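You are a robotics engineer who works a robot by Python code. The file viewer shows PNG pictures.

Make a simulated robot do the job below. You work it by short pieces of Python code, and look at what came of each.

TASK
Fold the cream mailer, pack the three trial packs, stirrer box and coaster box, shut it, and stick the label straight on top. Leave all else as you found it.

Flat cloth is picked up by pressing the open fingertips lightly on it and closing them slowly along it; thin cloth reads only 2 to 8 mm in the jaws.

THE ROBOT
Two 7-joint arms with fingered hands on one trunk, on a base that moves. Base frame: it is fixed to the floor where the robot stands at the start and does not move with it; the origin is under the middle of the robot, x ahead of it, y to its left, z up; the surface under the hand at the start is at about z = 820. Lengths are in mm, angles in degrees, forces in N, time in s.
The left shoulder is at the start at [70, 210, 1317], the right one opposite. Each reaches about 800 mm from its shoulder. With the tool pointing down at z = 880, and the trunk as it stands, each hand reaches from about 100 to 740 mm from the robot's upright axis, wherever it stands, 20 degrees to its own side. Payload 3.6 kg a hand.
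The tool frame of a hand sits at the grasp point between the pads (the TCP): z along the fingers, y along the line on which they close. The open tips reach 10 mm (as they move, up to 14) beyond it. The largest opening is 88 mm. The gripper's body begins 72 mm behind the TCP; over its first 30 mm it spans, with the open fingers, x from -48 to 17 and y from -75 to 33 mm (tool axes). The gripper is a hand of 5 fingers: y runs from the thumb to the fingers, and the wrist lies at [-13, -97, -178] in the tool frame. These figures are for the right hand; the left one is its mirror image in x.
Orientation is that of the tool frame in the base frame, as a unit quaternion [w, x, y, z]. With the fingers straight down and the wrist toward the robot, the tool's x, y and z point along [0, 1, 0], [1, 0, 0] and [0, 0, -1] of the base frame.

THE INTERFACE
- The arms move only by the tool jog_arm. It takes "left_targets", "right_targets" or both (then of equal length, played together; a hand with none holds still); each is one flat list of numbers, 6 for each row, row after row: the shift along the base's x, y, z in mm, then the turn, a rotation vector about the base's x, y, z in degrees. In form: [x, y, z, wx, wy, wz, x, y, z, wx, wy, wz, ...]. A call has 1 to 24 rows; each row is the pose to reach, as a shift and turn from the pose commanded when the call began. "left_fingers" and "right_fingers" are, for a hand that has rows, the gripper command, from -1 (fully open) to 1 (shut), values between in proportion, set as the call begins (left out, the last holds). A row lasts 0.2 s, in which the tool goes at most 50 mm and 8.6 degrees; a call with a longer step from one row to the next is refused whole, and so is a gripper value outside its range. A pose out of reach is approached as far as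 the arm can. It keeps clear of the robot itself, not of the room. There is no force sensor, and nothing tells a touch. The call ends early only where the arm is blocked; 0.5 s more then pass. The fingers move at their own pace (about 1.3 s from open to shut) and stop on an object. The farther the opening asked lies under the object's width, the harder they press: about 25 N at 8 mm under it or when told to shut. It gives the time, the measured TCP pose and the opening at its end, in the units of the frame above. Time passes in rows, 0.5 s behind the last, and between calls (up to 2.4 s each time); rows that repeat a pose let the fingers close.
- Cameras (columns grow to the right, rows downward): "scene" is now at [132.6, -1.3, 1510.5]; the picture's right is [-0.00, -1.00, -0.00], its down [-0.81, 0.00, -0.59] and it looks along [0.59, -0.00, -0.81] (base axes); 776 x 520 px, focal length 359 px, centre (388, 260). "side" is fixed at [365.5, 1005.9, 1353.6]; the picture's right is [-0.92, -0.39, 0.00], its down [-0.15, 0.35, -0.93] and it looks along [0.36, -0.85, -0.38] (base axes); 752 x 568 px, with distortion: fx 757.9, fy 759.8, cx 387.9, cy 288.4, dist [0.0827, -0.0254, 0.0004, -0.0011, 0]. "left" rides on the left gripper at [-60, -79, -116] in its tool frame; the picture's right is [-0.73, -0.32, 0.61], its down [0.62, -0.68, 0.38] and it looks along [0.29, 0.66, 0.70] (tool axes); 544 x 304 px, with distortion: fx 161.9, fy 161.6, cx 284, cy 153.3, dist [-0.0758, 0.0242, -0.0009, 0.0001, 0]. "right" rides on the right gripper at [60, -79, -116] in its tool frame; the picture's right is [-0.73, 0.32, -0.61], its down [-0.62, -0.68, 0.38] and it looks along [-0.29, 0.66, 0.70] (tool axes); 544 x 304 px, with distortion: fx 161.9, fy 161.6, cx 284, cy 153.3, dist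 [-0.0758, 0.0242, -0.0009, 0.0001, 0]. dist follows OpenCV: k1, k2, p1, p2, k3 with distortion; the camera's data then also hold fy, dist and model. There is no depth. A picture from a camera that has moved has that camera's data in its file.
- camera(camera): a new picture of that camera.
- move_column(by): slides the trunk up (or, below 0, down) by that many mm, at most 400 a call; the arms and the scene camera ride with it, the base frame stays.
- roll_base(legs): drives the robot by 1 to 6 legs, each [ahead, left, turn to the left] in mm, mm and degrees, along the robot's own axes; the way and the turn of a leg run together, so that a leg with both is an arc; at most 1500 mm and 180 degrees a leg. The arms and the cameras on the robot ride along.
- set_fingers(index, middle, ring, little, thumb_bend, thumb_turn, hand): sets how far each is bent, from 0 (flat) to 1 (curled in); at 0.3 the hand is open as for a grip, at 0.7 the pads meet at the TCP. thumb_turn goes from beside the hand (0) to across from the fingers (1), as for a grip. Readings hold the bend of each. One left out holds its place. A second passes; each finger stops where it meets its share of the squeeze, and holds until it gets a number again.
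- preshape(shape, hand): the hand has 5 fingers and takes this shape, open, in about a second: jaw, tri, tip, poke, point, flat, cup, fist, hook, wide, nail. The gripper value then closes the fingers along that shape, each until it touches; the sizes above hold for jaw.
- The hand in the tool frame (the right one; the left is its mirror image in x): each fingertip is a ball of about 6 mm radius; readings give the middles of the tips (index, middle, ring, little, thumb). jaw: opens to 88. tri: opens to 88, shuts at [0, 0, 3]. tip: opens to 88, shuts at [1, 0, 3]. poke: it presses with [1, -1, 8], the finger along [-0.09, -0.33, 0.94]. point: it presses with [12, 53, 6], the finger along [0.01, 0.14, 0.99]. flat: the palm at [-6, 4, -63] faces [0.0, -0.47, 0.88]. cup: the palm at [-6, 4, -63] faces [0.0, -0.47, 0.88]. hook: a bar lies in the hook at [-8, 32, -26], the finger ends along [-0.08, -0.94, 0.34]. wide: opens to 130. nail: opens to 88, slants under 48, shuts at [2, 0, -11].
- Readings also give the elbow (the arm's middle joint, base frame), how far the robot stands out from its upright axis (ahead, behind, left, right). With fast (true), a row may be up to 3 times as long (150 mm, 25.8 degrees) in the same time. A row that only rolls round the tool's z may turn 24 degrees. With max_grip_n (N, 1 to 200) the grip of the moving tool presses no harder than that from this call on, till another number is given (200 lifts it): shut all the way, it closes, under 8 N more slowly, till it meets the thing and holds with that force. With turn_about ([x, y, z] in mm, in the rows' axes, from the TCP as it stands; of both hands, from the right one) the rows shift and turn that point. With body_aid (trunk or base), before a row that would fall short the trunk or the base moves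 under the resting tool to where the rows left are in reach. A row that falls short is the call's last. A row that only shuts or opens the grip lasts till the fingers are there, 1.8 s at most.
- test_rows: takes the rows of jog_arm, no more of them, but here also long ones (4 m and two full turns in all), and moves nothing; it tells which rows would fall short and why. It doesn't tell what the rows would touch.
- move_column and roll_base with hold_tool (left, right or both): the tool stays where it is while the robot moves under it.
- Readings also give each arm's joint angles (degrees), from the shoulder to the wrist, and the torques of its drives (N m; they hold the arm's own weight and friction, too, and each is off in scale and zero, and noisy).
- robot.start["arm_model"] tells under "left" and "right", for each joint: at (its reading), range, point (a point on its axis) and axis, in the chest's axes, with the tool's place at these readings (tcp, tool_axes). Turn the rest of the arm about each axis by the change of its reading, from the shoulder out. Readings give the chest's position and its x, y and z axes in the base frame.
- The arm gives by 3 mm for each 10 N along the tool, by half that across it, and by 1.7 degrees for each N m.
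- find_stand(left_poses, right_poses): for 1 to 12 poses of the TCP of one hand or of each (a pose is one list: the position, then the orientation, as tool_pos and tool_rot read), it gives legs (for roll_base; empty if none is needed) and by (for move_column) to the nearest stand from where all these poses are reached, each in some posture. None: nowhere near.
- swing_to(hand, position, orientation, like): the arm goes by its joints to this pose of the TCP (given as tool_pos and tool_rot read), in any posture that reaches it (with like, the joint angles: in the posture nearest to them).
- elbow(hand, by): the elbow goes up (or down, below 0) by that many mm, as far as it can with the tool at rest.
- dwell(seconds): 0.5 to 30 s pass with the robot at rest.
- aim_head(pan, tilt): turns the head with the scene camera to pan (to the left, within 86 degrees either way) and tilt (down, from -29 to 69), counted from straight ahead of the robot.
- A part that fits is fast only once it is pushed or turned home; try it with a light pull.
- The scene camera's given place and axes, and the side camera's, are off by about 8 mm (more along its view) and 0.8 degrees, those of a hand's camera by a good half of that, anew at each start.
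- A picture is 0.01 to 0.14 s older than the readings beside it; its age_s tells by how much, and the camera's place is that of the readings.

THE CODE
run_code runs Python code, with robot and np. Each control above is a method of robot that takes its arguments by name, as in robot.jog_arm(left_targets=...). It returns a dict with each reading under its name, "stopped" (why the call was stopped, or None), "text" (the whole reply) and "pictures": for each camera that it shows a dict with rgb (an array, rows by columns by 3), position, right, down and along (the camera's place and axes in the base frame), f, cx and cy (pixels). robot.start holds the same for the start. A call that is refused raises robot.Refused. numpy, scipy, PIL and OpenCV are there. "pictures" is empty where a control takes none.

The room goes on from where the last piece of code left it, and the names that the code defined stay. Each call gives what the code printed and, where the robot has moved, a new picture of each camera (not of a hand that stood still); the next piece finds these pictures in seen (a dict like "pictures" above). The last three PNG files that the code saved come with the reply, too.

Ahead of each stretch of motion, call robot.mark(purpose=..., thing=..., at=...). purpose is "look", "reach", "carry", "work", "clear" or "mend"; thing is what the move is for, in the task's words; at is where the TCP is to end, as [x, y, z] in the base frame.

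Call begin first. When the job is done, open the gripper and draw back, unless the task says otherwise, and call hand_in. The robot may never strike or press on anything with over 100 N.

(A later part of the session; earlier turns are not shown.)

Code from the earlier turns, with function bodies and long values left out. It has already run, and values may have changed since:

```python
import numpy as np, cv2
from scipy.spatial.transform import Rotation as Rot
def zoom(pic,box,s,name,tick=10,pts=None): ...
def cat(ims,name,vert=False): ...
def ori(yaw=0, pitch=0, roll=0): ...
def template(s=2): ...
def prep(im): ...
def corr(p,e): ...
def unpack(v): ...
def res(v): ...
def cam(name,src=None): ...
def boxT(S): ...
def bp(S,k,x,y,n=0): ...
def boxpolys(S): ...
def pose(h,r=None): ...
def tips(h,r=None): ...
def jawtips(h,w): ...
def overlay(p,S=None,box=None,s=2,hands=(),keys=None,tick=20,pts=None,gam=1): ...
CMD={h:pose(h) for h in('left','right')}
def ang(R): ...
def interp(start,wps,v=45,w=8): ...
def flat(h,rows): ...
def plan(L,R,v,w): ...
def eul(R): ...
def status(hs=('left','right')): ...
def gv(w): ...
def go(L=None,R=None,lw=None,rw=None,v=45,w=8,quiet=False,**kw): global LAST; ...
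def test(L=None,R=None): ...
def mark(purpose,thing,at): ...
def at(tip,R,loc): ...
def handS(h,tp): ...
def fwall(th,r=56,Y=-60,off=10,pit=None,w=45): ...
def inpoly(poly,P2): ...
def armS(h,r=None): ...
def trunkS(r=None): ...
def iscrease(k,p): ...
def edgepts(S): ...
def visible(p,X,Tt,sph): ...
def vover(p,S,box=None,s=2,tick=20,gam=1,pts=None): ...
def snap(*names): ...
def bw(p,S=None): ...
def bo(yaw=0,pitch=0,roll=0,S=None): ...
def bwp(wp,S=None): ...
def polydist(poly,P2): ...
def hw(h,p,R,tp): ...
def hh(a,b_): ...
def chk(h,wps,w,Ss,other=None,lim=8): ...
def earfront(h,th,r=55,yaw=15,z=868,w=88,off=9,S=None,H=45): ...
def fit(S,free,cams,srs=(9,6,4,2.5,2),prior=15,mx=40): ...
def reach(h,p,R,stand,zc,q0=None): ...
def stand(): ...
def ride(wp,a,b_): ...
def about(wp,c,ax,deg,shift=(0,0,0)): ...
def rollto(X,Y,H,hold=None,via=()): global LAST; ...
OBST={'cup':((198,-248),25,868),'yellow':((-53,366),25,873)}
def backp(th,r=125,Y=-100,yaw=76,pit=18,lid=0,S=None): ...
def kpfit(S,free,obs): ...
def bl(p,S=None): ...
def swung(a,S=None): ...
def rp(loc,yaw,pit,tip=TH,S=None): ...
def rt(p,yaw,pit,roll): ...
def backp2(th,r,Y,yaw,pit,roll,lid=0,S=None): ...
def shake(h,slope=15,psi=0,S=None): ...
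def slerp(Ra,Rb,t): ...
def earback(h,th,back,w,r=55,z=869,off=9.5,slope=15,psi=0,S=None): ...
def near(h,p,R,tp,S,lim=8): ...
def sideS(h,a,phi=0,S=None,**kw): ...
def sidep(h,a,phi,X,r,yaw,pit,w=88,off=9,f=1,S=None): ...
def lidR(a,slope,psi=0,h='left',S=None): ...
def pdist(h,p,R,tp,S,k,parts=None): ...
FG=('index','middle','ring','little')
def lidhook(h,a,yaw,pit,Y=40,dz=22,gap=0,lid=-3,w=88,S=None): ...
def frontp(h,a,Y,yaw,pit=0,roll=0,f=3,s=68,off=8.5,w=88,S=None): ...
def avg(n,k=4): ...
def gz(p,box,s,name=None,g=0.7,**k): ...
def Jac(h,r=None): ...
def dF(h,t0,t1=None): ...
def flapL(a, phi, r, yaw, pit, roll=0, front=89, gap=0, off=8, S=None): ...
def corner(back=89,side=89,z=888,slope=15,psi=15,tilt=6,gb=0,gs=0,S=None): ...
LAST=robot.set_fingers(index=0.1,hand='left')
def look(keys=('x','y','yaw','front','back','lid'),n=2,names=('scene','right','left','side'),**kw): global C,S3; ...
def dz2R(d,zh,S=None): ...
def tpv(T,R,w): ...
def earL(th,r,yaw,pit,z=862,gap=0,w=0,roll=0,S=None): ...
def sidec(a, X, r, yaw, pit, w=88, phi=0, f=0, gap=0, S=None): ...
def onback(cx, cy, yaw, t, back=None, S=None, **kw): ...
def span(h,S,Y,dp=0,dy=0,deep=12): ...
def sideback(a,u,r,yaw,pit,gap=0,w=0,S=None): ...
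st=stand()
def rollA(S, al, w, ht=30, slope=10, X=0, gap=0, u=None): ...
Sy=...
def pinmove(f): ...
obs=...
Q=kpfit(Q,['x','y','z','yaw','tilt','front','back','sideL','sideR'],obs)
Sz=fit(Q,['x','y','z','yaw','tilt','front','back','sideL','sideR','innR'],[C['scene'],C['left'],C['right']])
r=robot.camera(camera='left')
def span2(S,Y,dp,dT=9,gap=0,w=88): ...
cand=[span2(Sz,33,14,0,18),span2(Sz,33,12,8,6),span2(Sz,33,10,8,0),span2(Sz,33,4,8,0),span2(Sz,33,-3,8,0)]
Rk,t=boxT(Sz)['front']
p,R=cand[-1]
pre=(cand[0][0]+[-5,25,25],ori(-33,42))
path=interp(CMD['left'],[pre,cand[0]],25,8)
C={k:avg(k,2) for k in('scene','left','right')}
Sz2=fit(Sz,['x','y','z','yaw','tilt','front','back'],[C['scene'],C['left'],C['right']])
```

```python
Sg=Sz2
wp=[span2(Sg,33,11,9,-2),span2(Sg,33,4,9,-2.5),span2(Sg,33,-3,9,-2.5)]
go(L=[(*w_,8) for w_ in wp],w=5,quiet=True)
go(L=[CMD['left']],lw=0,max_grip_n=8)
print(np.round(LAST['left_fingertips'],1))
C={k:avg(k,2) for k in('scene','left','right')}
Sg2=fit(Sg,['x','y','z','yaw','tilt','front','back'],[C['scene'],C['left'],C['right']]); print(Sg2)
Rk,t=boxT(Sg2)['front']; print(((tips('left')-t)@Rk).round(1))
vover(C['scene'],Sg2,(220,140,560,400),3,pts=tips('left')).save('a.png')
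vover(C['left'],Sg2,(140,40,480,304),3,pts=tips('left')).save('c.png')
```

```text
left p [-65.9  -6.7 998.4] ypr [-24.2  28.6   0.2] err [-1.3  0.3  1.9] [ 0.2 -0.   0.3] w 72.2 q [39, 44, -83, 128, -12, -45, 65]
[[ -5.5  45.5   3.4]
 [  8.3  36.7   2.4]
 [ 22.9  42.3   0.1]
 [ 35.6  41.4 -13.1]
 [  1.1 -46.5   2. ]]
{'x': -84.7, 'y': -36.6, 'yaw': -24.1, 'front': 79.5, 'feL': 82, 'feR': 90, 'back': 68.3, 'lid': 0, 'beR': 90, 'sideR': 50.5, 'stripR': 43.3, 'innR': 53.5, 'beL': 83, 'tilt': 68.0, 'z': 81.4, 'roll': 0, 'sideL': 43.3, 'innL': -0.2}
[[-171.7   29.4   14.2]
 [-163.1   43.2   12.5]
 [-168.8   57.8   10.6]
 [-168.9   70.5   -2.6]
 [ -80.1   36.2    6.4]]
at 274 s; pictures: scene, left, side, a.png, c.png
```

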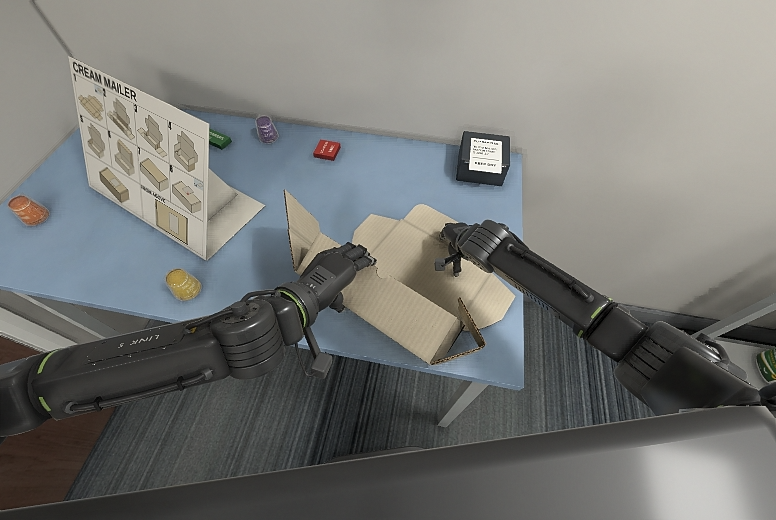

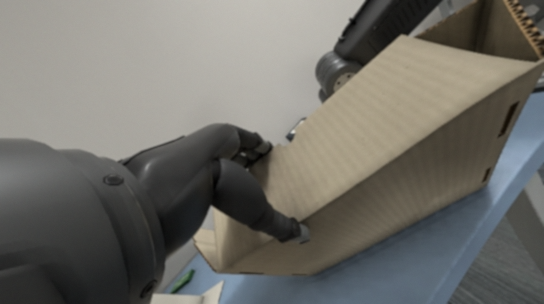

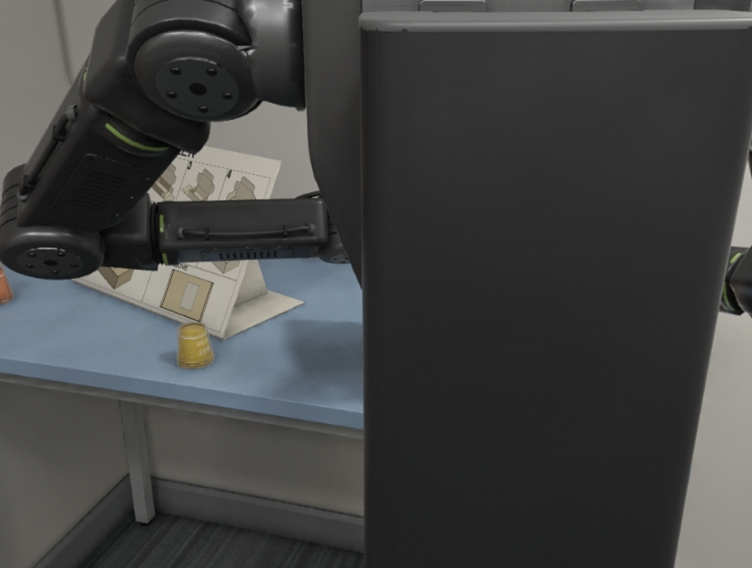

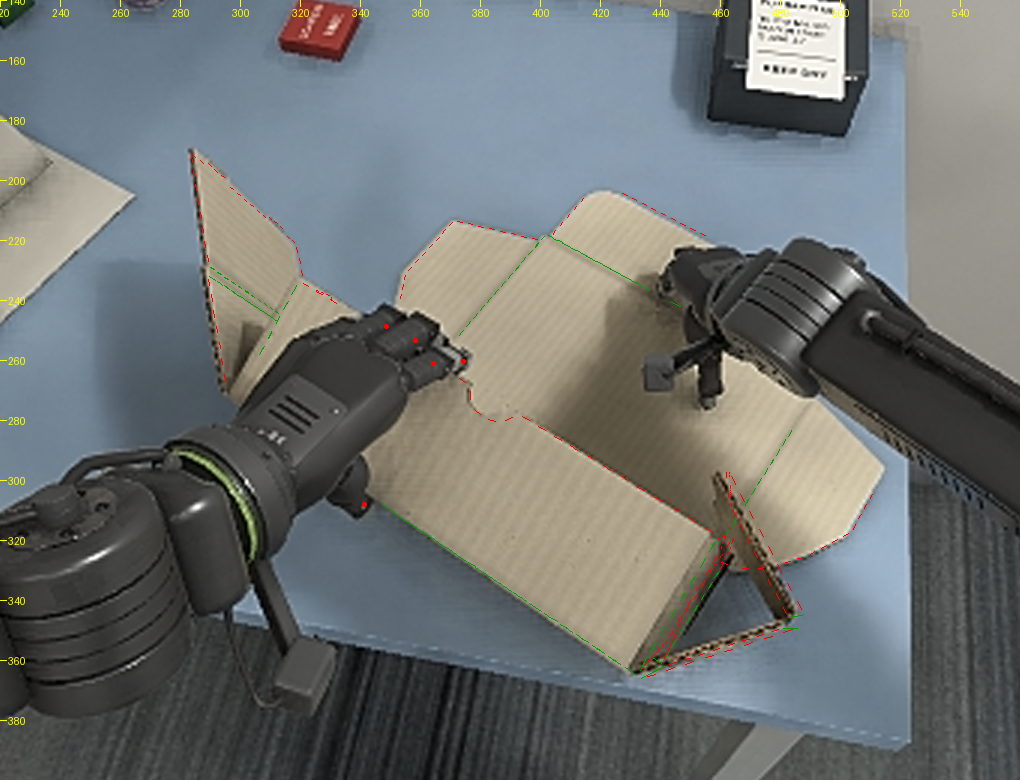

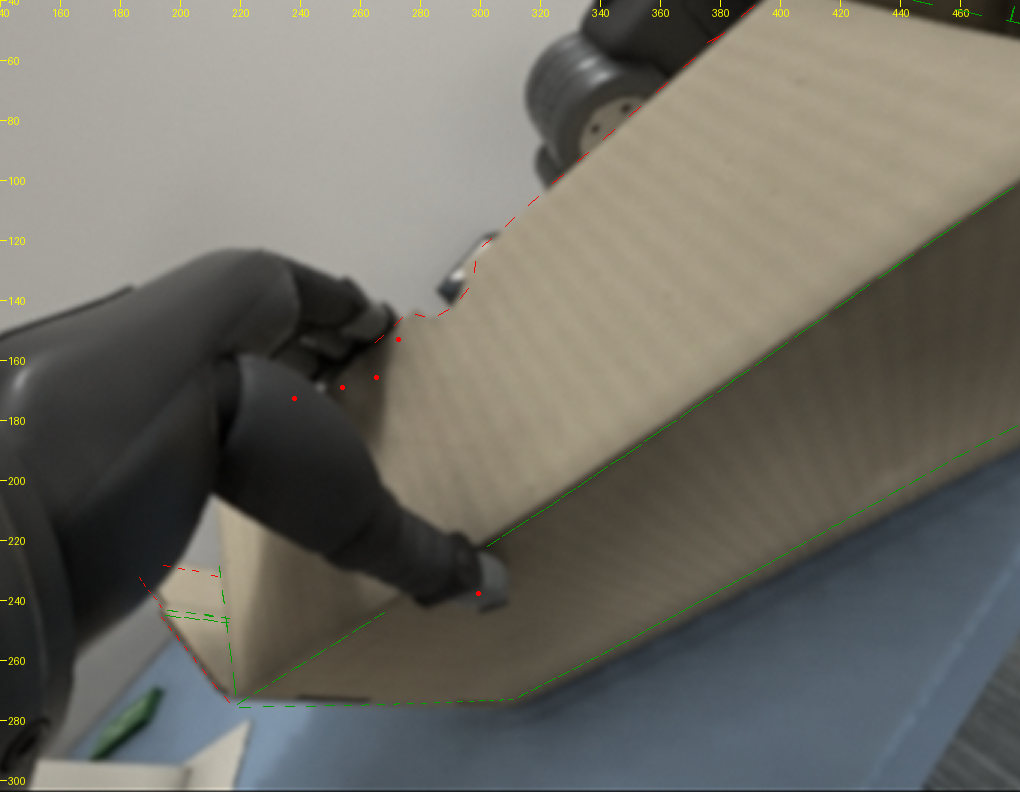

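```python
def rel(S,k,wp):
    Rk,t=boxT(S)[k]; return (Rk.T@(wp[0]-t),Rk.T@wp[1])
def unrel(S,k,g):
    Rk,t=boxT(S)[k]; return (t+Rk@g[0],Rk@g[1])
GL=rel(Sg2,'front',CMD['left'])
def rollS(S,a,phi,rT,w,slope=10,X=0,gapT=0,gapF=0,off=8.5):
    # thumb on the side wall at rT from the base; turn the jaw until the fingers touch the flap
    Q=sideS('right',a,phi,S); Rb,tb=boxT(Q)['base']; eu=Rb[:,1]; eh=Rb[:,2]; up=-Rb[:,0]; s=np.radians(slope); tp=jawtips('right',w)
    T=bp(Q,'sideR',X,-132.5-rT,-off-gapT)
    for al in np.arange(150-a+20,-45,-0.5):
        b=np.radians(al); y=eu*np.cos(b)+eh*np.sin(b); z0=eu*np.sin(b)-eh*np.cos(b); z=z0*np.cos(s)-up*np.sin(s); R=np.c_[np.cross(y,z),y,z]
        p=at(T,R,tp[4])
        if min(pdist('right',p,R,tp,Q,k,FG) for k in('innR','stripR'))<=gapF: return p,R,al
for cx,cy,yw in((0,-40,-52),(30,-30,-50),(50,-30,-48)):
    SA=onback(cx,cy,yw,89,S=Sg2,front=89,back=89,sideL=43)
    W=[rollS(SA,a,phi,rT,52) for a,phi,rT in((50,96,44),(70,96,44),(90,100,44),(90,120,44),(90,140,44))]
    pre=(W[0][0]-W[0][1][:,2]*50,W[0][1])
    print(cx,cy,yw)
    for x in [pre]+W: print('  ',x[0].round(),x[2:] ,reach('right',x[0],x[1],st,1316))
    pL=unrel(SA,'front',GL); print('  L',pL[0].round(),eul(pL[1]).round(),reach('left',*pL,st,1316))
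    test(R=[(CMD['right'][0]+[0,0,80],CMD['right'][1]),pre]+[x[:2] for x in W])
```

```text
0 -40 -52
   [-128. -223.  920.] () (np.float64(22.48315138381028), [-44, 33, -32, 113, 76, 56, 24])
   [ -94. -188.  911.] (np.float64(82.0),) (np.float64(29.37667682741094), [-37, 26, -32, 109, 79, 51, 19])
   [ -71. -179.  911.] (np.float64(62.0),) (np.float64(35.3147446768773), [-23, 47, -44, 109, 83, 46, 29])
   [ -53. -162.  911.] (np.float64(38.5),) (np.float64(41.82547995213882), [-13, 54, -45, 102, 53, 29, 64])
   [ -54. -151.  911.] (np.float64(18.0),) (np.float64(46.418569634041184), [13, 59, -70, 94, 28, 35, 94])
   [ -61. -138.  911.] (np.float64(-8.0),) (np.float64(29.901580412528347), [36, 53, -88, 79, 1, 51, 121])
  L [ 51. -47. 988.] [-52.  -2.  -0.] (np.float64(32.938531580193334), [70, 16, -90, 85, 72, -48, -1])
every row is in reach
right fingertips at the last pose, as now bent (base frame): [[554.0, 92.0, 915.0], [554.0, 89.0, 902.0], [550.0, 84.0, 889.0], [536.0, 71.0, 880.0], [478.0, 150.0, 911.0]]
30 -30 -50
   [ -91. -217.  920.] () (np.float64(27.20188180174238), [-39, 34, -30, 112, 81, 51, 22])
   [ -58. -181.  911.] (np.float64(82.0),) (np.float64(34.4997220986421), [-31, 27, -31, 108, 83, 47, 17])
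   [ -36. -172.  911.] (np.float64(62.0),) (np.float64(37.927011020780654), [-18, 47, -44, 106, 85, 40, 30])
   [ -19. -154.  911.] (np.float64(38.5),) (np.float64(46.48232080316015), [-9, 50, -40, 98, 36, 23, 81])
   [ -20. -143.  911.] (np.float64(18.0),) (np.float64(44.93689653872446), [21, 57, -73, 87, 22, 36, 103])
   [ -28. -131.  911.] (np.float64(-8.0),) (np.float64(24.278766289520213), [41, 48, -90, 70, 0, 57, 125])
  L [ 81. -36. 988.] [-50.  -2.  -0.] (np.float64(32.951576507099496), [70, 14, -88, 77, 75, -48, -6])
every row is in reach
right fingertips at the last pose, as now bent (base frame): [[567.0, 61.0, 915.0], [567.0, 58.0, 902.0], [563.0, 53.0, 889.0], [550.0, 40.0, 880.0], [488.0, 117.0, 911.0]]
50 -30 -48
   [ -65. -221.  920.] () (np.float64(31.08728108588211), [-35, 38, -31, 112, 85, 49, 23])
   [ -33. -184.  911.] (np.float64(82.0),) (np.float64(36.86865393585104), [-28, 30, -30, 107, 87, 44, 17])
   [ -11. -174.  911.] (np.float64(62.0),) (np.float64(40.544580774787775), [-14, 48, -44, 103, 84, 37, 34])
   [   6. -156.  911.] (np.float64(38.5),) (np.float64(50.915402134553815), [2, 53, -51, 93, 41, 27, 82])
   [   4. -145.  911.] (np.float64(18.0),) (np.float64(42.16063672270008), [22, 54, -69, 81, 12, 39, 114])
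   [  -4. -133.  911.] (np.float64(-8.0),) (np.float64(18.00249486341699), [43, 44, -91, 61, -2, 63, 128])
  L [101. -34. 988.] [-48.  -2.  -0.] (np.float64(32.906330343572925), [70, 11, -87, 71, 77, -48, -8])
every row is in reach
right fingertips at the last pose, as now bent (base frame): [[569.0, 39.0, 915.0], [569.0, 36.0, 902.0], [565.0, 31.0, 889.0], [552.0, 17.0, 880.0], [488.0, 91.0, 911.0]]
at 281 s; pictures: scene, side
```

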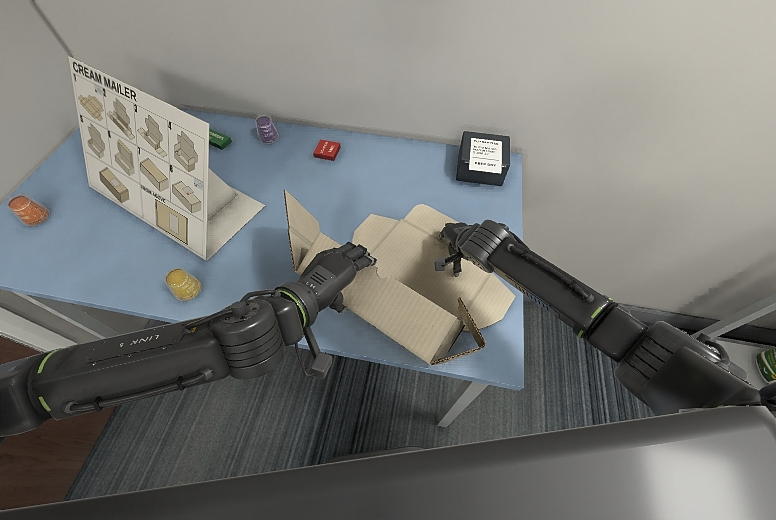

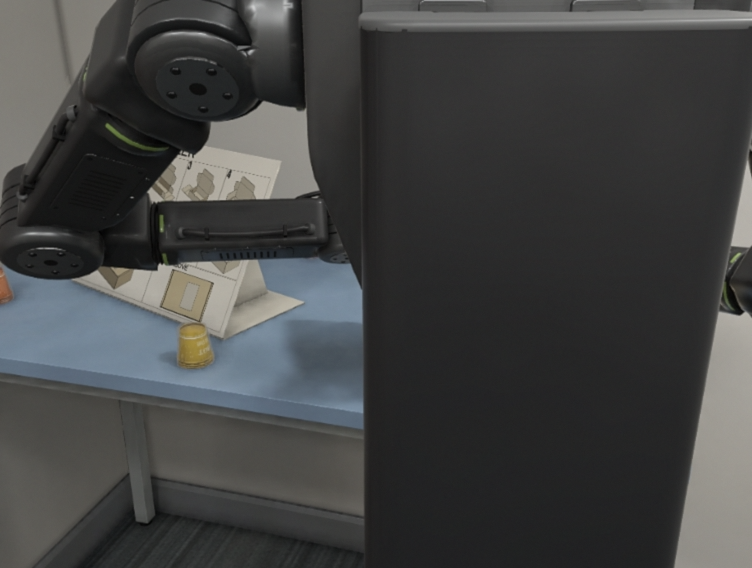

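```python
cc=bp(Sg2,'base',87,0,0); print(cc)
def stt(f,t,fr,dz=0):
    S=onback(cc[0]+(15-cc[0])*f,cc[1]+(-35-cc[1])*f,Sg2['yaw']+(-52-Sg2['yaw'])*f,t,S=Sg2,front=fr,sideL=43); S['z']+=dz; return S
SS1=[stt(0,t,80) for t in(72,77,82,86)]
SS2=[stt(0,86,80,2),stt(0.05,86,80,5)]+[stt(f,86,80,5) for f in np.linspace(0.05,1,9)[1:]]+[stt(1,86,80,2),stt(1,86,80,0)]
L1=[unrel(S,'front',GL) for S in SS1]; L2=[unrel(S,'front',GL) for S in SS2]
SA=onback(15,-35,-52,89,S=Sg2,front=89,back=89,sideL=43)
W0=rollS(SA,50,96,44,52); preR=(W0[0]-W0[1][:,2]*75+[0,0,5],W0[1])
p,R=CMD['right']
RW=[(p+[0,0,25],R),(p+[-5,-30,70],slerp(R,preR[1],0.08)),(np.array([60,-280,930.]),slerp(R,preR[1],0.35)),(np.array([-50,-300,935.]),slerp(R,preR[1],0.7)),preR]
rows=interp(CMD['right'],RW); print(len(rows),len(SS2),preR[0])
Sl=[SS2[min(i,len(SS2)-1)] for i in range(len(rows))]
for i,(q,S) in enumerate(zip(rows,Sl)):
    print(i,q[0].round(),near('right',q[0],q[1],jawtips('right',70),S,25),reach('right',*q,st,1316)[0].round())
```

```text
[-54.95 -49.91 822.24]
16 12 [-130.06 -235.51  929.05]
0 [ 136. -160.  852.] ['lid:thumb+17', 'tuck:middle+17', 'table:thumb 23'] 35.0
1 [ 133. -175.  874.] ['cup:little 32'] 36.0
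2 [ 131. -190.  897.] [] 37.0
3 [ 113. -212.  905.] ['innR:cam-18'] 40.0
4 [  95. -235.  914.] [] 35.0
5 [  78. -257.  922.] [] 31.0
6 [  60. -280.  930.] [] 28.0
7 [  38. -284.  931.] [] 26.0
8 [  16. -288.  932.] [] 24.0
9 [  -6. -292.  933.] [] 23.0
10 [ -28. -296.  934.] [] 22.0
11 [ -50. -300.  935.] [] 22.0
12 [ -70. -284.  934.] [] 22.0
13 [ -90. -268.  932.] [] 24.0
14 [-110. -252.  931.] [] 22.0
15 [-130. -236.  929.] [] 20.0
at 281 s; pictures: none, as the robot has not moved
```

```python
OBST.pop('cup',None)
RW=[(p+[0,0,25],R),(p+[15,-30,70],slerp(R,preR[1],0.08)),(np.array([90,-290,930.]),slerp(R,preR[1],0.35)),(np.array([-40,-305,935.]),slerp(R,preR[1],0.7)),preR]
mark('carry','cream mailer',L2[-1][0])
go(L=L1,w=9,quiet=True)
go(L=L2,R=RW,rw=52)
print(np.round(LAST['left_fingertips'],1))
C={k:avg(k,2) for k in('scene','left','right')}
Sg3=fit(SS2[-1],['x','y','z','yaw','tilt','front','back','sideR','sideL'],[C['scene'],C['left'],C['right']]); print(Sg3)
vover(C['scene'],Sg3,(220,120,560,400),3,pts=tips('left')).save('a.png')
cat([vover(C['left'],Sg3,None,1.8),vover(C['right'],Sg3,None,1.8)],'c.png',True)
```

```text
left p [ 60.8 -36.1 996.1] ypr [-52.3  10.1  -0.4] err [ 0.3 -0.1  0.1] [-0.1  0.2  0.1] w 72.1 q [76, 22, -101, 88, 79, -27, -2]
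right p [-133.3 -239.9  929. ] ypr [-39.9   6.   78.2] err [-3.2 -4.4 -0.1] [-1.3  1.  -1.7] w 53.6 q [-57, -7, 2, 116, 12, 23, 70]
[[ -4.7  41.6   4.1]
 [  9.3  37.2   4. ]
 [ 22.8  41.2   0. ]
 [ 36.   39.4 -12. ]
 [ -0.8 -45.5   2.1]]
{'x': 14.2, 'y': -32.9, 'yaw': -51.6, 'front': 84.3, 'feL': 82, 'feR': 90, 'back': 84.6, 'lid': 0, 'beR': 90, 'sideR': 53.2, 'stripR': 43.3, 'innR': 53.5, 'beL': 83, 'tilt': 83.8, 'z': 89.0, 'roll': 0, 'sideL': 42.6, 'innL': -0.2}
at 287 s; pictures: scene, right, left, side, a.png, c.png
```

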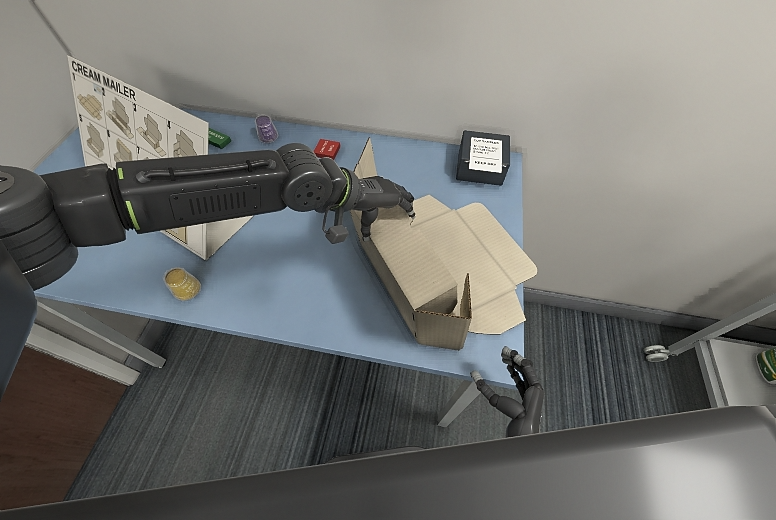

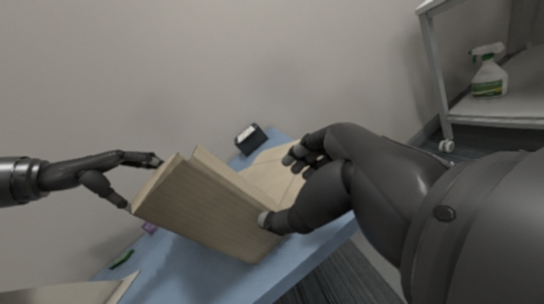

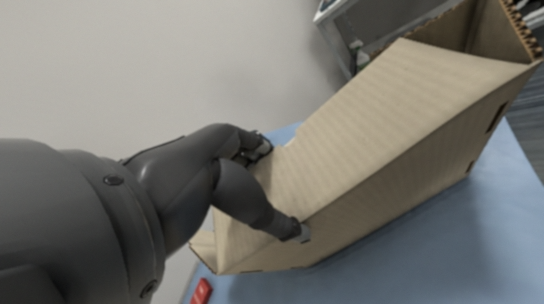

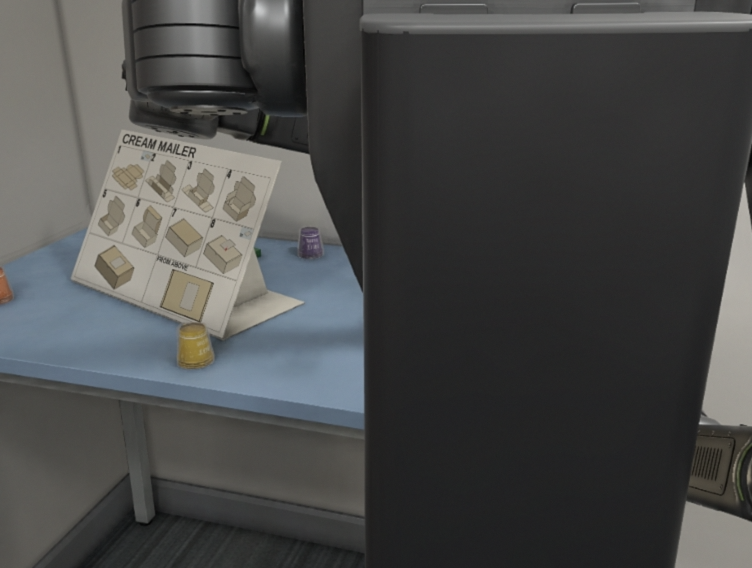

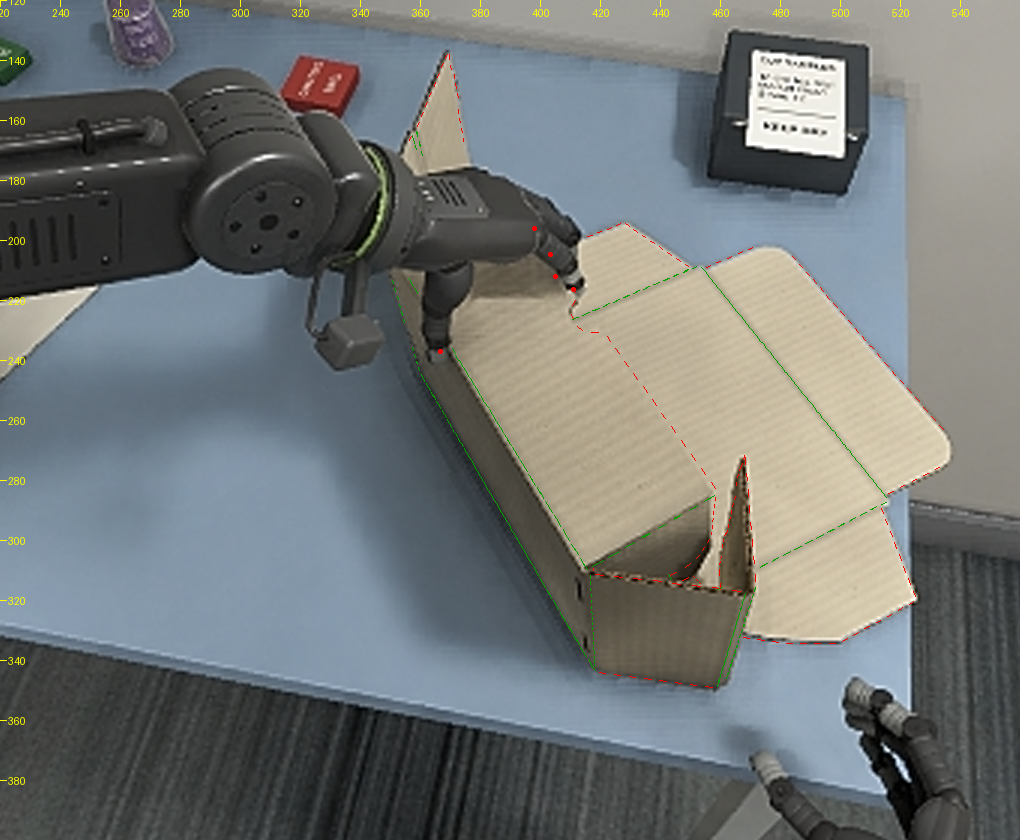

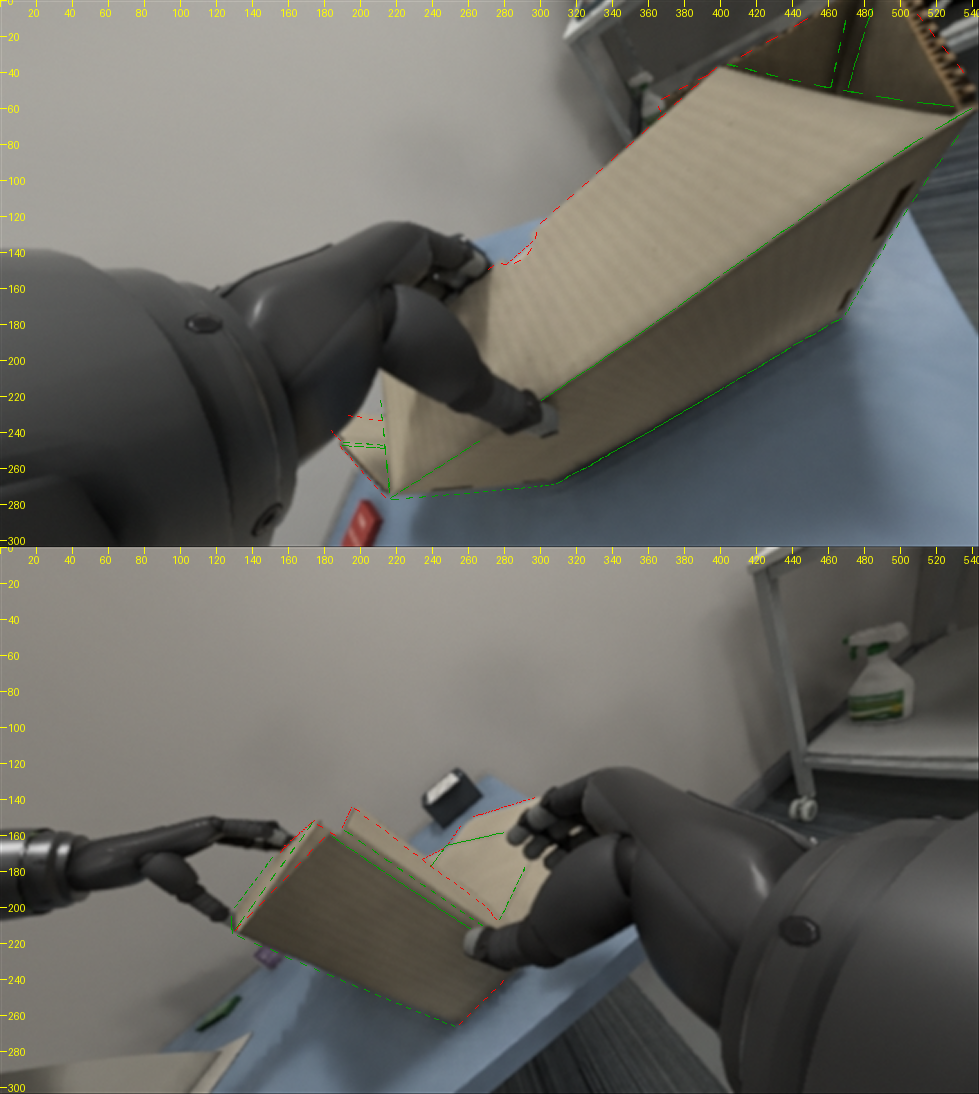

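```python
GL=rel(Sg3,'front',CMD['left']); cc=bp(Sg3,'base',87,0,0); print(cc)
def sq(t,fr,dz):
    S=onback(cc[0],cc[1],Sg3['yaw'],t,S=Sg3,front=fr); S['z']+=dz; return S
LL=[unrel(S,'front',GL) for S in(sq(84.5,85,-2),sq(86.5,87,-3),sq(89,89,-3))]
SA=sq(89,89,0)
W0=rollS(SA,53,97,44,52); pre2=(W0[0]-W0[1][:,2]*30,W0[1])
chk('right',[pre2,W0[:2]],52,SA,lim=20)
mark('work','cream mailer, right side roll',W0[0])
tqL0=np.array(LAST['left_joint torques'])
go(L=LL,R=[(*pre2,16)])
print(np.round(LAST['left_fingertips'],1),dF('left',tqL0))
C={k:avg(k,2) for k in('scene','left','right')}
Sg4=fit(SA,['x','y','z','yaw','tilt','front','back','sideR','sideL','innR'],[C['scene'],C['left'],C['right']]); print(Sg4)
vover(C['scene'],Sg4,(320,160,560,400),4,pts=tips('right')).save('a.png')
cat([vover(C['left'],Sg4,None,1.8),vover(C['right'],Sg4,None,1.8)],'c.png',True)
```

```text
[ 20.04 -40.26 824.01]
0 [ -88 -210  916] ['sideR:thumb-20', 'innR:index-19'] | hands index/index 214
1 [ -69 -188  911] ['sideR:thumb-0', 'innR:index--0'] | hands index/index 189
left p [ 67.9 -47.1 988.9] ypr [-52.3  -0.1  -0.4] err [-1.9  0.6  3.4] [0.1 0.3 0. ] w 72.0 q [78, 14, -102, 80, 83, -37, -3]
right p [ -91.4 -213.6  916.9] ypr [-36.5   5.9  78.2] err [-3.4 -3.5  0.7] [-1.3  0.8 -2.2] w 53.6 q [-48, -1, -1, 112, 24, 19, 58]
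[[ -4.9  43.    4.2]
 [  9.3  37.2   4. ]
 [ 22.   40.9   0.3]
 [ 37.   39.7 -11.7]
 [  0.2 -46.1   1.9]] [ 0.6  1.3 -4.3]
{'x': 21.4, 'y': -39.8, 'yaw': -52.0, 'front': 91.2, 'feL': 82, 'feR': 90, 'back': 89.6, 'lid': 0, 'beR': 90, 'sideR': 49.1, 'stripR': 43.3, 'innR': 61.6, 'beL': 83, 'tilt': 89.1, 'z': 88.3, 'roll': 0, 'sideL': 40.9, 'innL': -0.2}
at 288 s; pictures: scene, right, left, side, a.png, c.png
```

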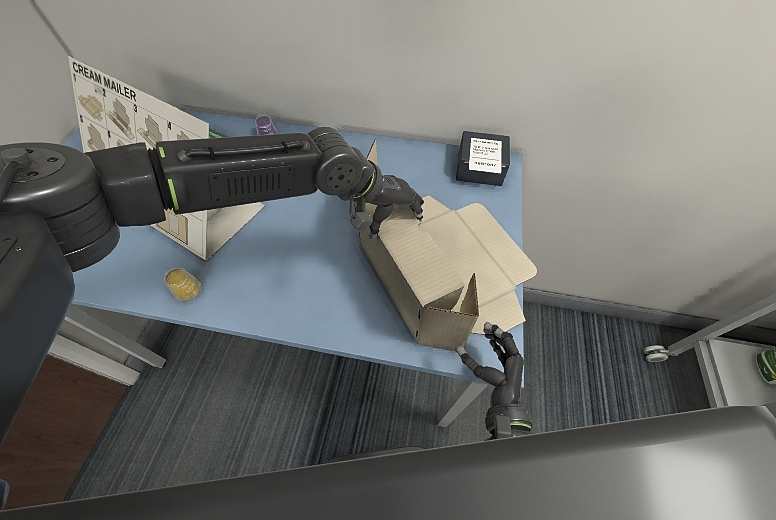

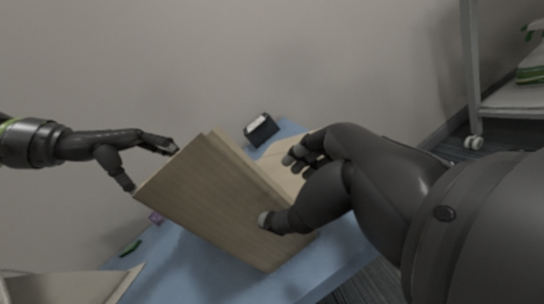

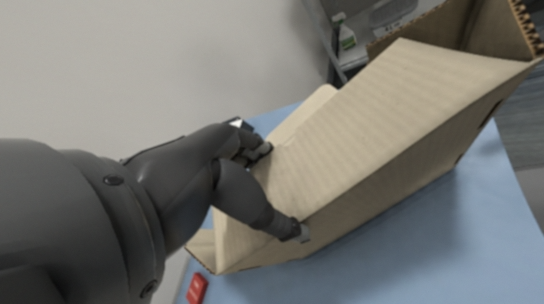

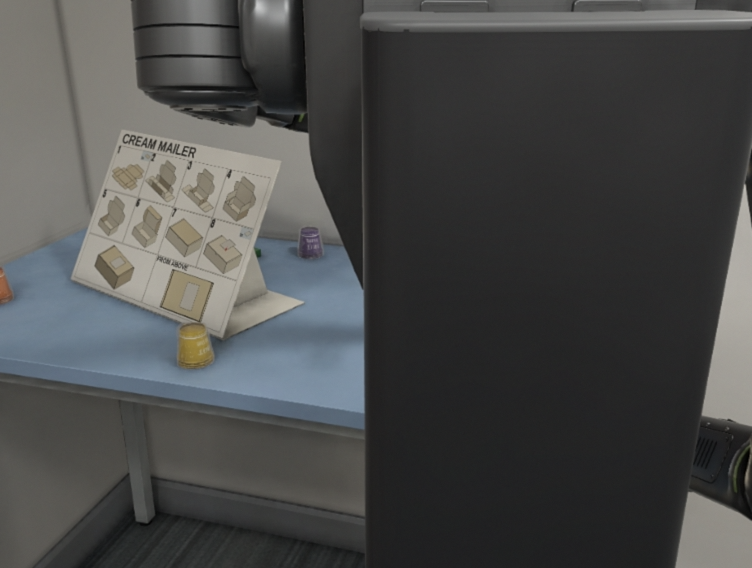

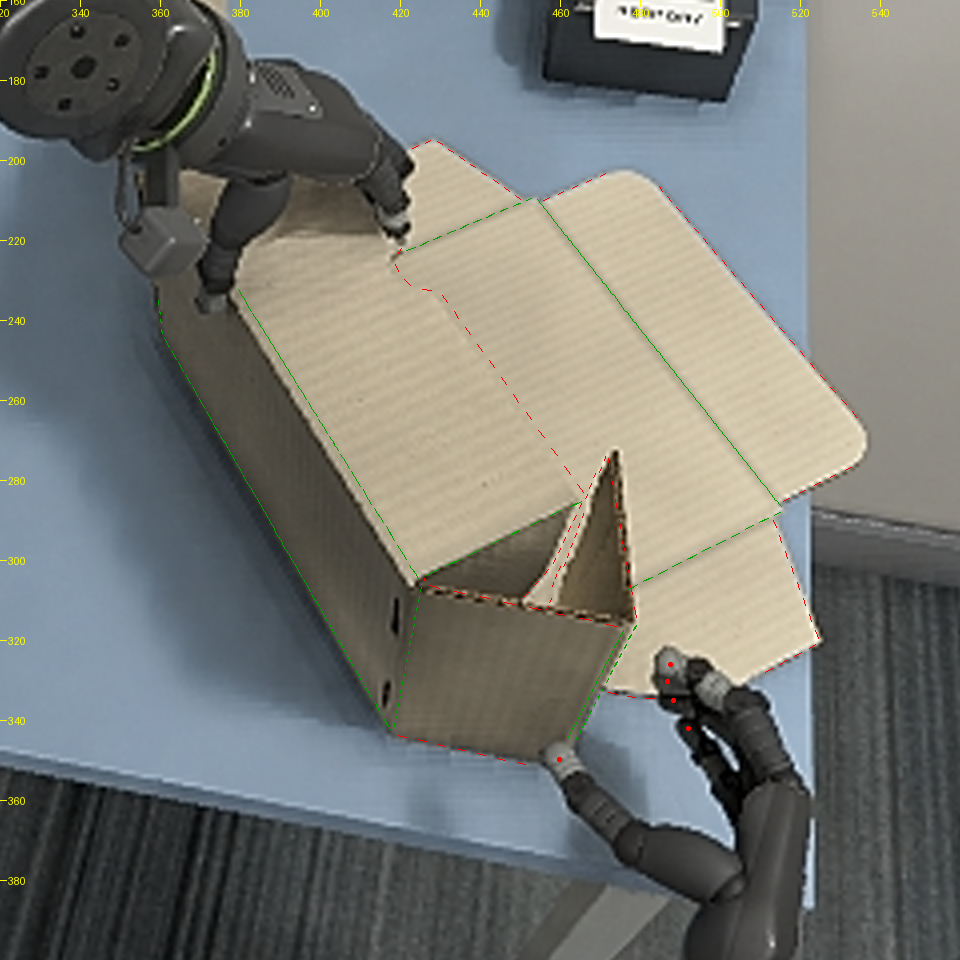

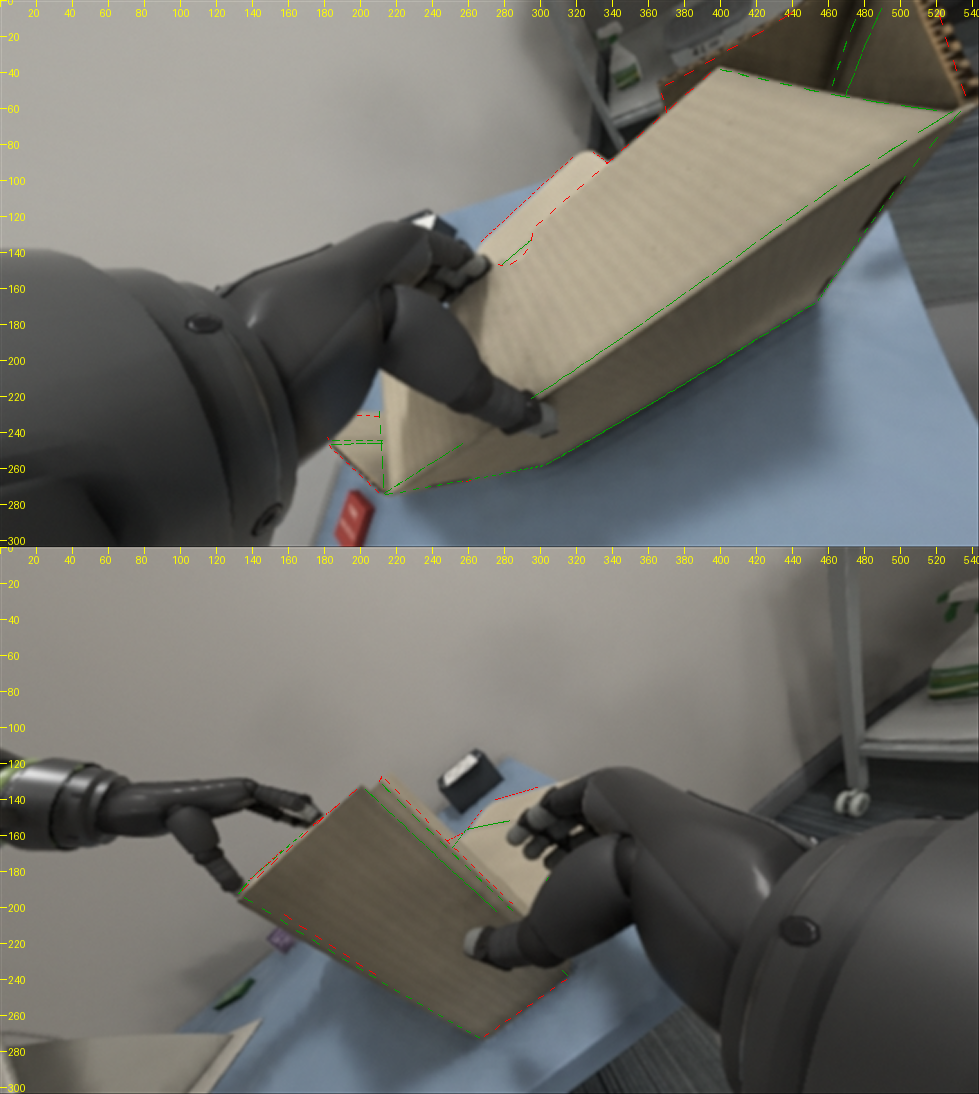

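```python
SA={**Sg4,'feR':90,'beR':90,'x':Sg4['x']-0.6,'y':Sg4['y']+0.8}
WR=[rollS(SA,a,phi,44,53.6) for a,phi in((51,101),(63,101),(76,101),(88,102))]
print([(x[0].round(),x[2]) for x in WR])
chk('right',[x[:2] for x in WR],53.6,[sideS('right',a,phi,SA) for a,phi in((51,101),(63,101),(76,101),(88,102))],lim=10)
tqR0=np.array(LAST['right_joint torques'])
go(R=[(*x[:2],12) for x in WR],w=6)
def lookR(a,phi,keys=('x','y','yaw','tilt','front','sideR','innR')):
    global C,SR
    C={k:avg(k,2) for k in('scene','left','right')}
    SR=fit(sideS('right',a,phi,SA),list(keys),[C['scene'],C['left'],C['right']]); print(SR)
    print(np.round(LAST['right_fingertips'],1).tolist(),dF('right',tqR0)); status(['left'])
    Rb,tb=boxT(SR)['base']; print('tips in box',((tips('right')-tb)@Rb).round(1).tolist())
    cat([vover(C['scene'],SR,(380,220,540,380),4,pts=tips('right')),zoom(C['scene'],(380,220,540,380),4,None)],'a.png')
    cat([vover(C['left'],SR,None,1.8),vover(C['right'],SR,None,1.8)],'c.png',True)
lookR(88,102)
```

```text
[(array([ -68., -186.,  911.]), np.float64(75.5)), (array([ -55., -181.,  911.]), np.float64(63.5)), (array([ -42., -173.,  911.]), np.float64(50.5)), (array([ -32., -163.,  911.]), np.float64(37.5))]
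0 [ -68 -186  911] ['sideR:thumb-0', 'innR:index--0'] | hands index/index 177
1 [ -55 -181  911] ['sideR:thumb-0', 'innR:index--0'] | hands index/index 159
2 [ -42 -173  911] ['sideR:thumb--0', 'innR:index--0'] | hands index/index 140
3 [ -32 -163  911] ['feR:thumb-5', 'beR:thumb-5', 'sideR:thumb-0', 'innR:index--0'] | hands index/index 123
right p [ -35.8 -166.4  913. ] ypr [ 2.1  3.3 77.7] err [-4.  -3.8  1.9] [-1.5 -0.1 -1.7] w 52.4 q [-20, 46, -29, 101, 27, 20, 84]
{'x': 19.5, 'y': -40.6, 'yaw': -51.9, 'front': 90.9, 'feL': 82, 'feR': 90, 'back': 89.6, 'lid': 0, 'beR': 90, 'sideR': 93.9, 'stripR': 51.0, 'innR': 32.0, 'beL': 83, 'tilt': 89.0, 'z': 88.3, 'roll': 0, 'sideL': 40.9, 'innL': -0.2}
[[5.1, 31.8, 3.0], [-9.7, 31.9, 3.2], [-22.7, 33.0, -0.3], [-35.9, 34.1, -9.9], [0.0, -32.9, 3.3]] [10.2 -6.5  4. ]
left p [ 67.9 -47.7 988.4] ypr [-52.2  -0.2  -0.5] err [-1.8  0.1  2.9] [0.2 0.4 0.1] w 71.6 q [79, 14, -102, 80, 83, -37, -3]
tips in box [[-6.5, -94.0, 82.0], [8.0, -95.7, 84.2], [20.1, -98.6, 89.6], [31.1, -105.4, 99.6], [-1.4, -144.6, 41.6]]
at 292 s; pictures: scene, right, side, a.png, c.png
```

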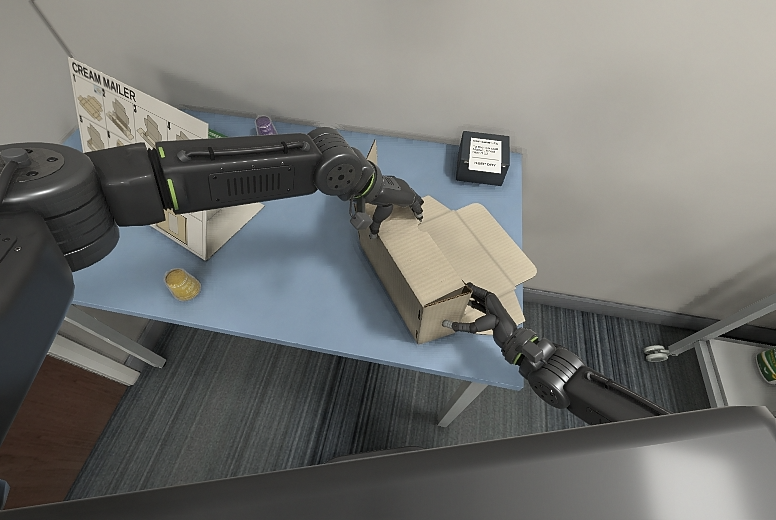

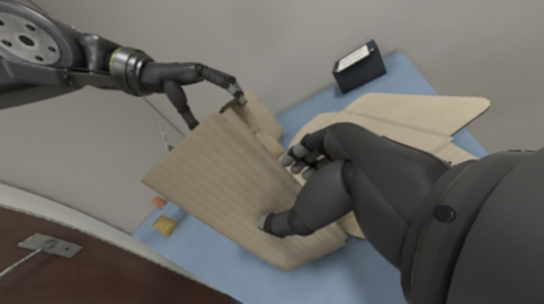

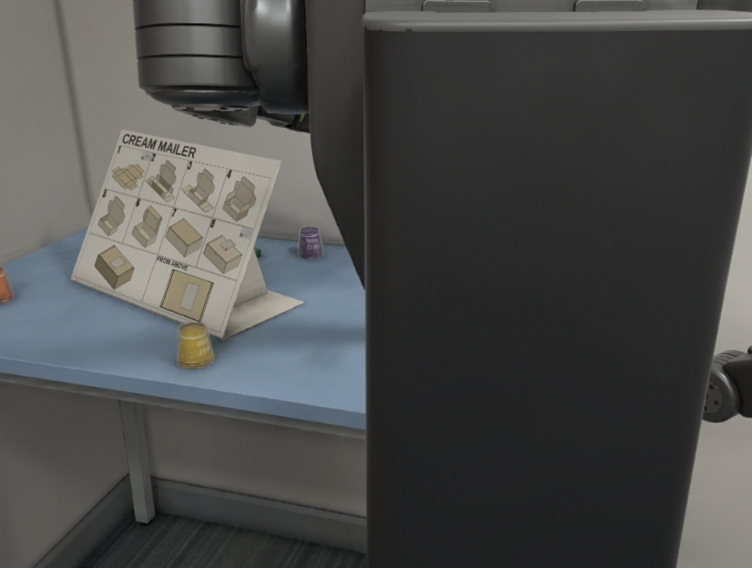

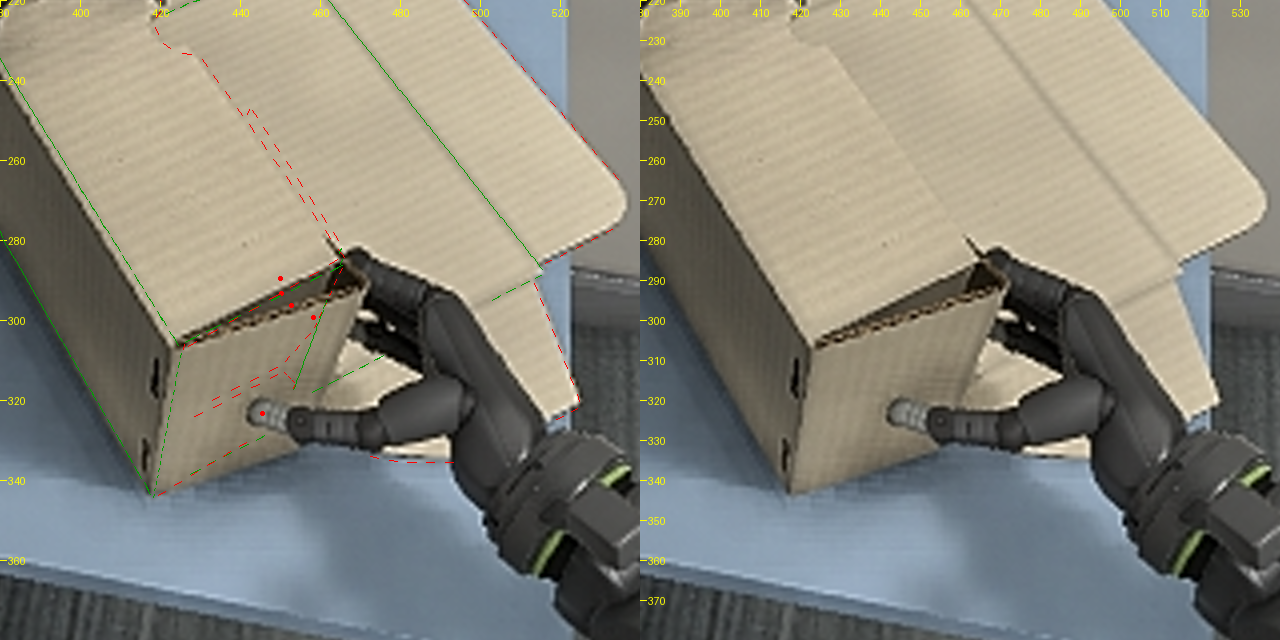

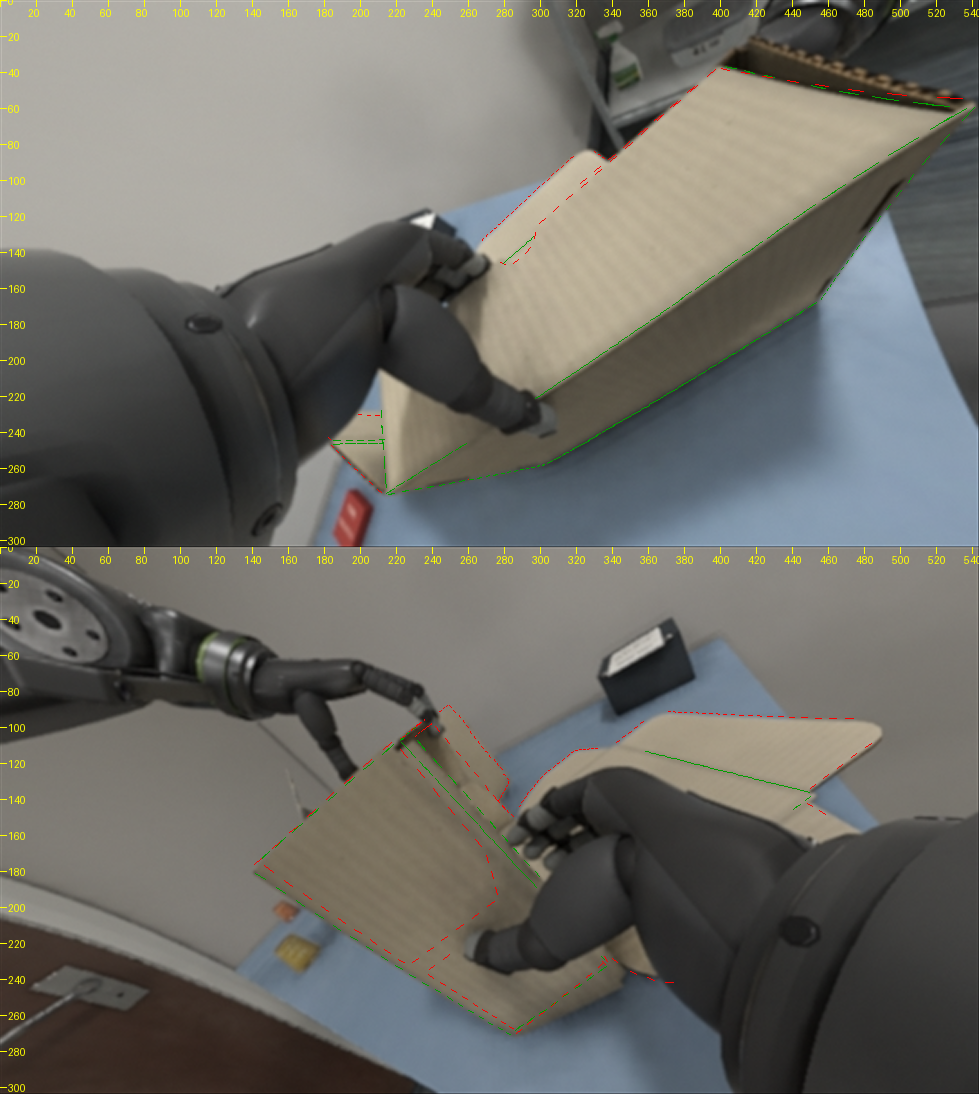

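```python
p,R=CMD['right']; CMD['right']=(p+[-3.4,-3.5,0.9],Rot.from_rotvec(np.radians([-1.4,0.3,-1.9])).as_matrix()@R); status(['right'])
Q=sideS('right',82,105,SA)
Q=kpfit(Q,['sideR'],[(C['scene'],('sideR',-87,-210,0),(470.5,291.5)),(C['right'],('sideR',-87,-210,0),(221,113)),(C['left'],('sideR',-87,-210,0),(425,22))]); print(Q['sideR'])
for k in('sideR','innR'): print(k,pdist('right',*pose('right'),LAST['right_fingertips'],Q,k))
cat([vover(C['scene'],Q,(400,250,500,350),6,pts=tips('right')),vover(C['right'],Q,(130,80,370,280),3)],'a.png')
```

```text
right p [ -35.8 -166.4  913. ] ypr [ 2.1  3.3 77.7] err [-0.6 -0.3  1. ] [-0.1 -0.4  0.2] w 52.4 q [-20, 46, -29, 101, 27, 20, 84]
res 6.7
79.9
sideR -2.1165611012774868
innR -2.464388010591505
at 292 s; pictures: a.png
```

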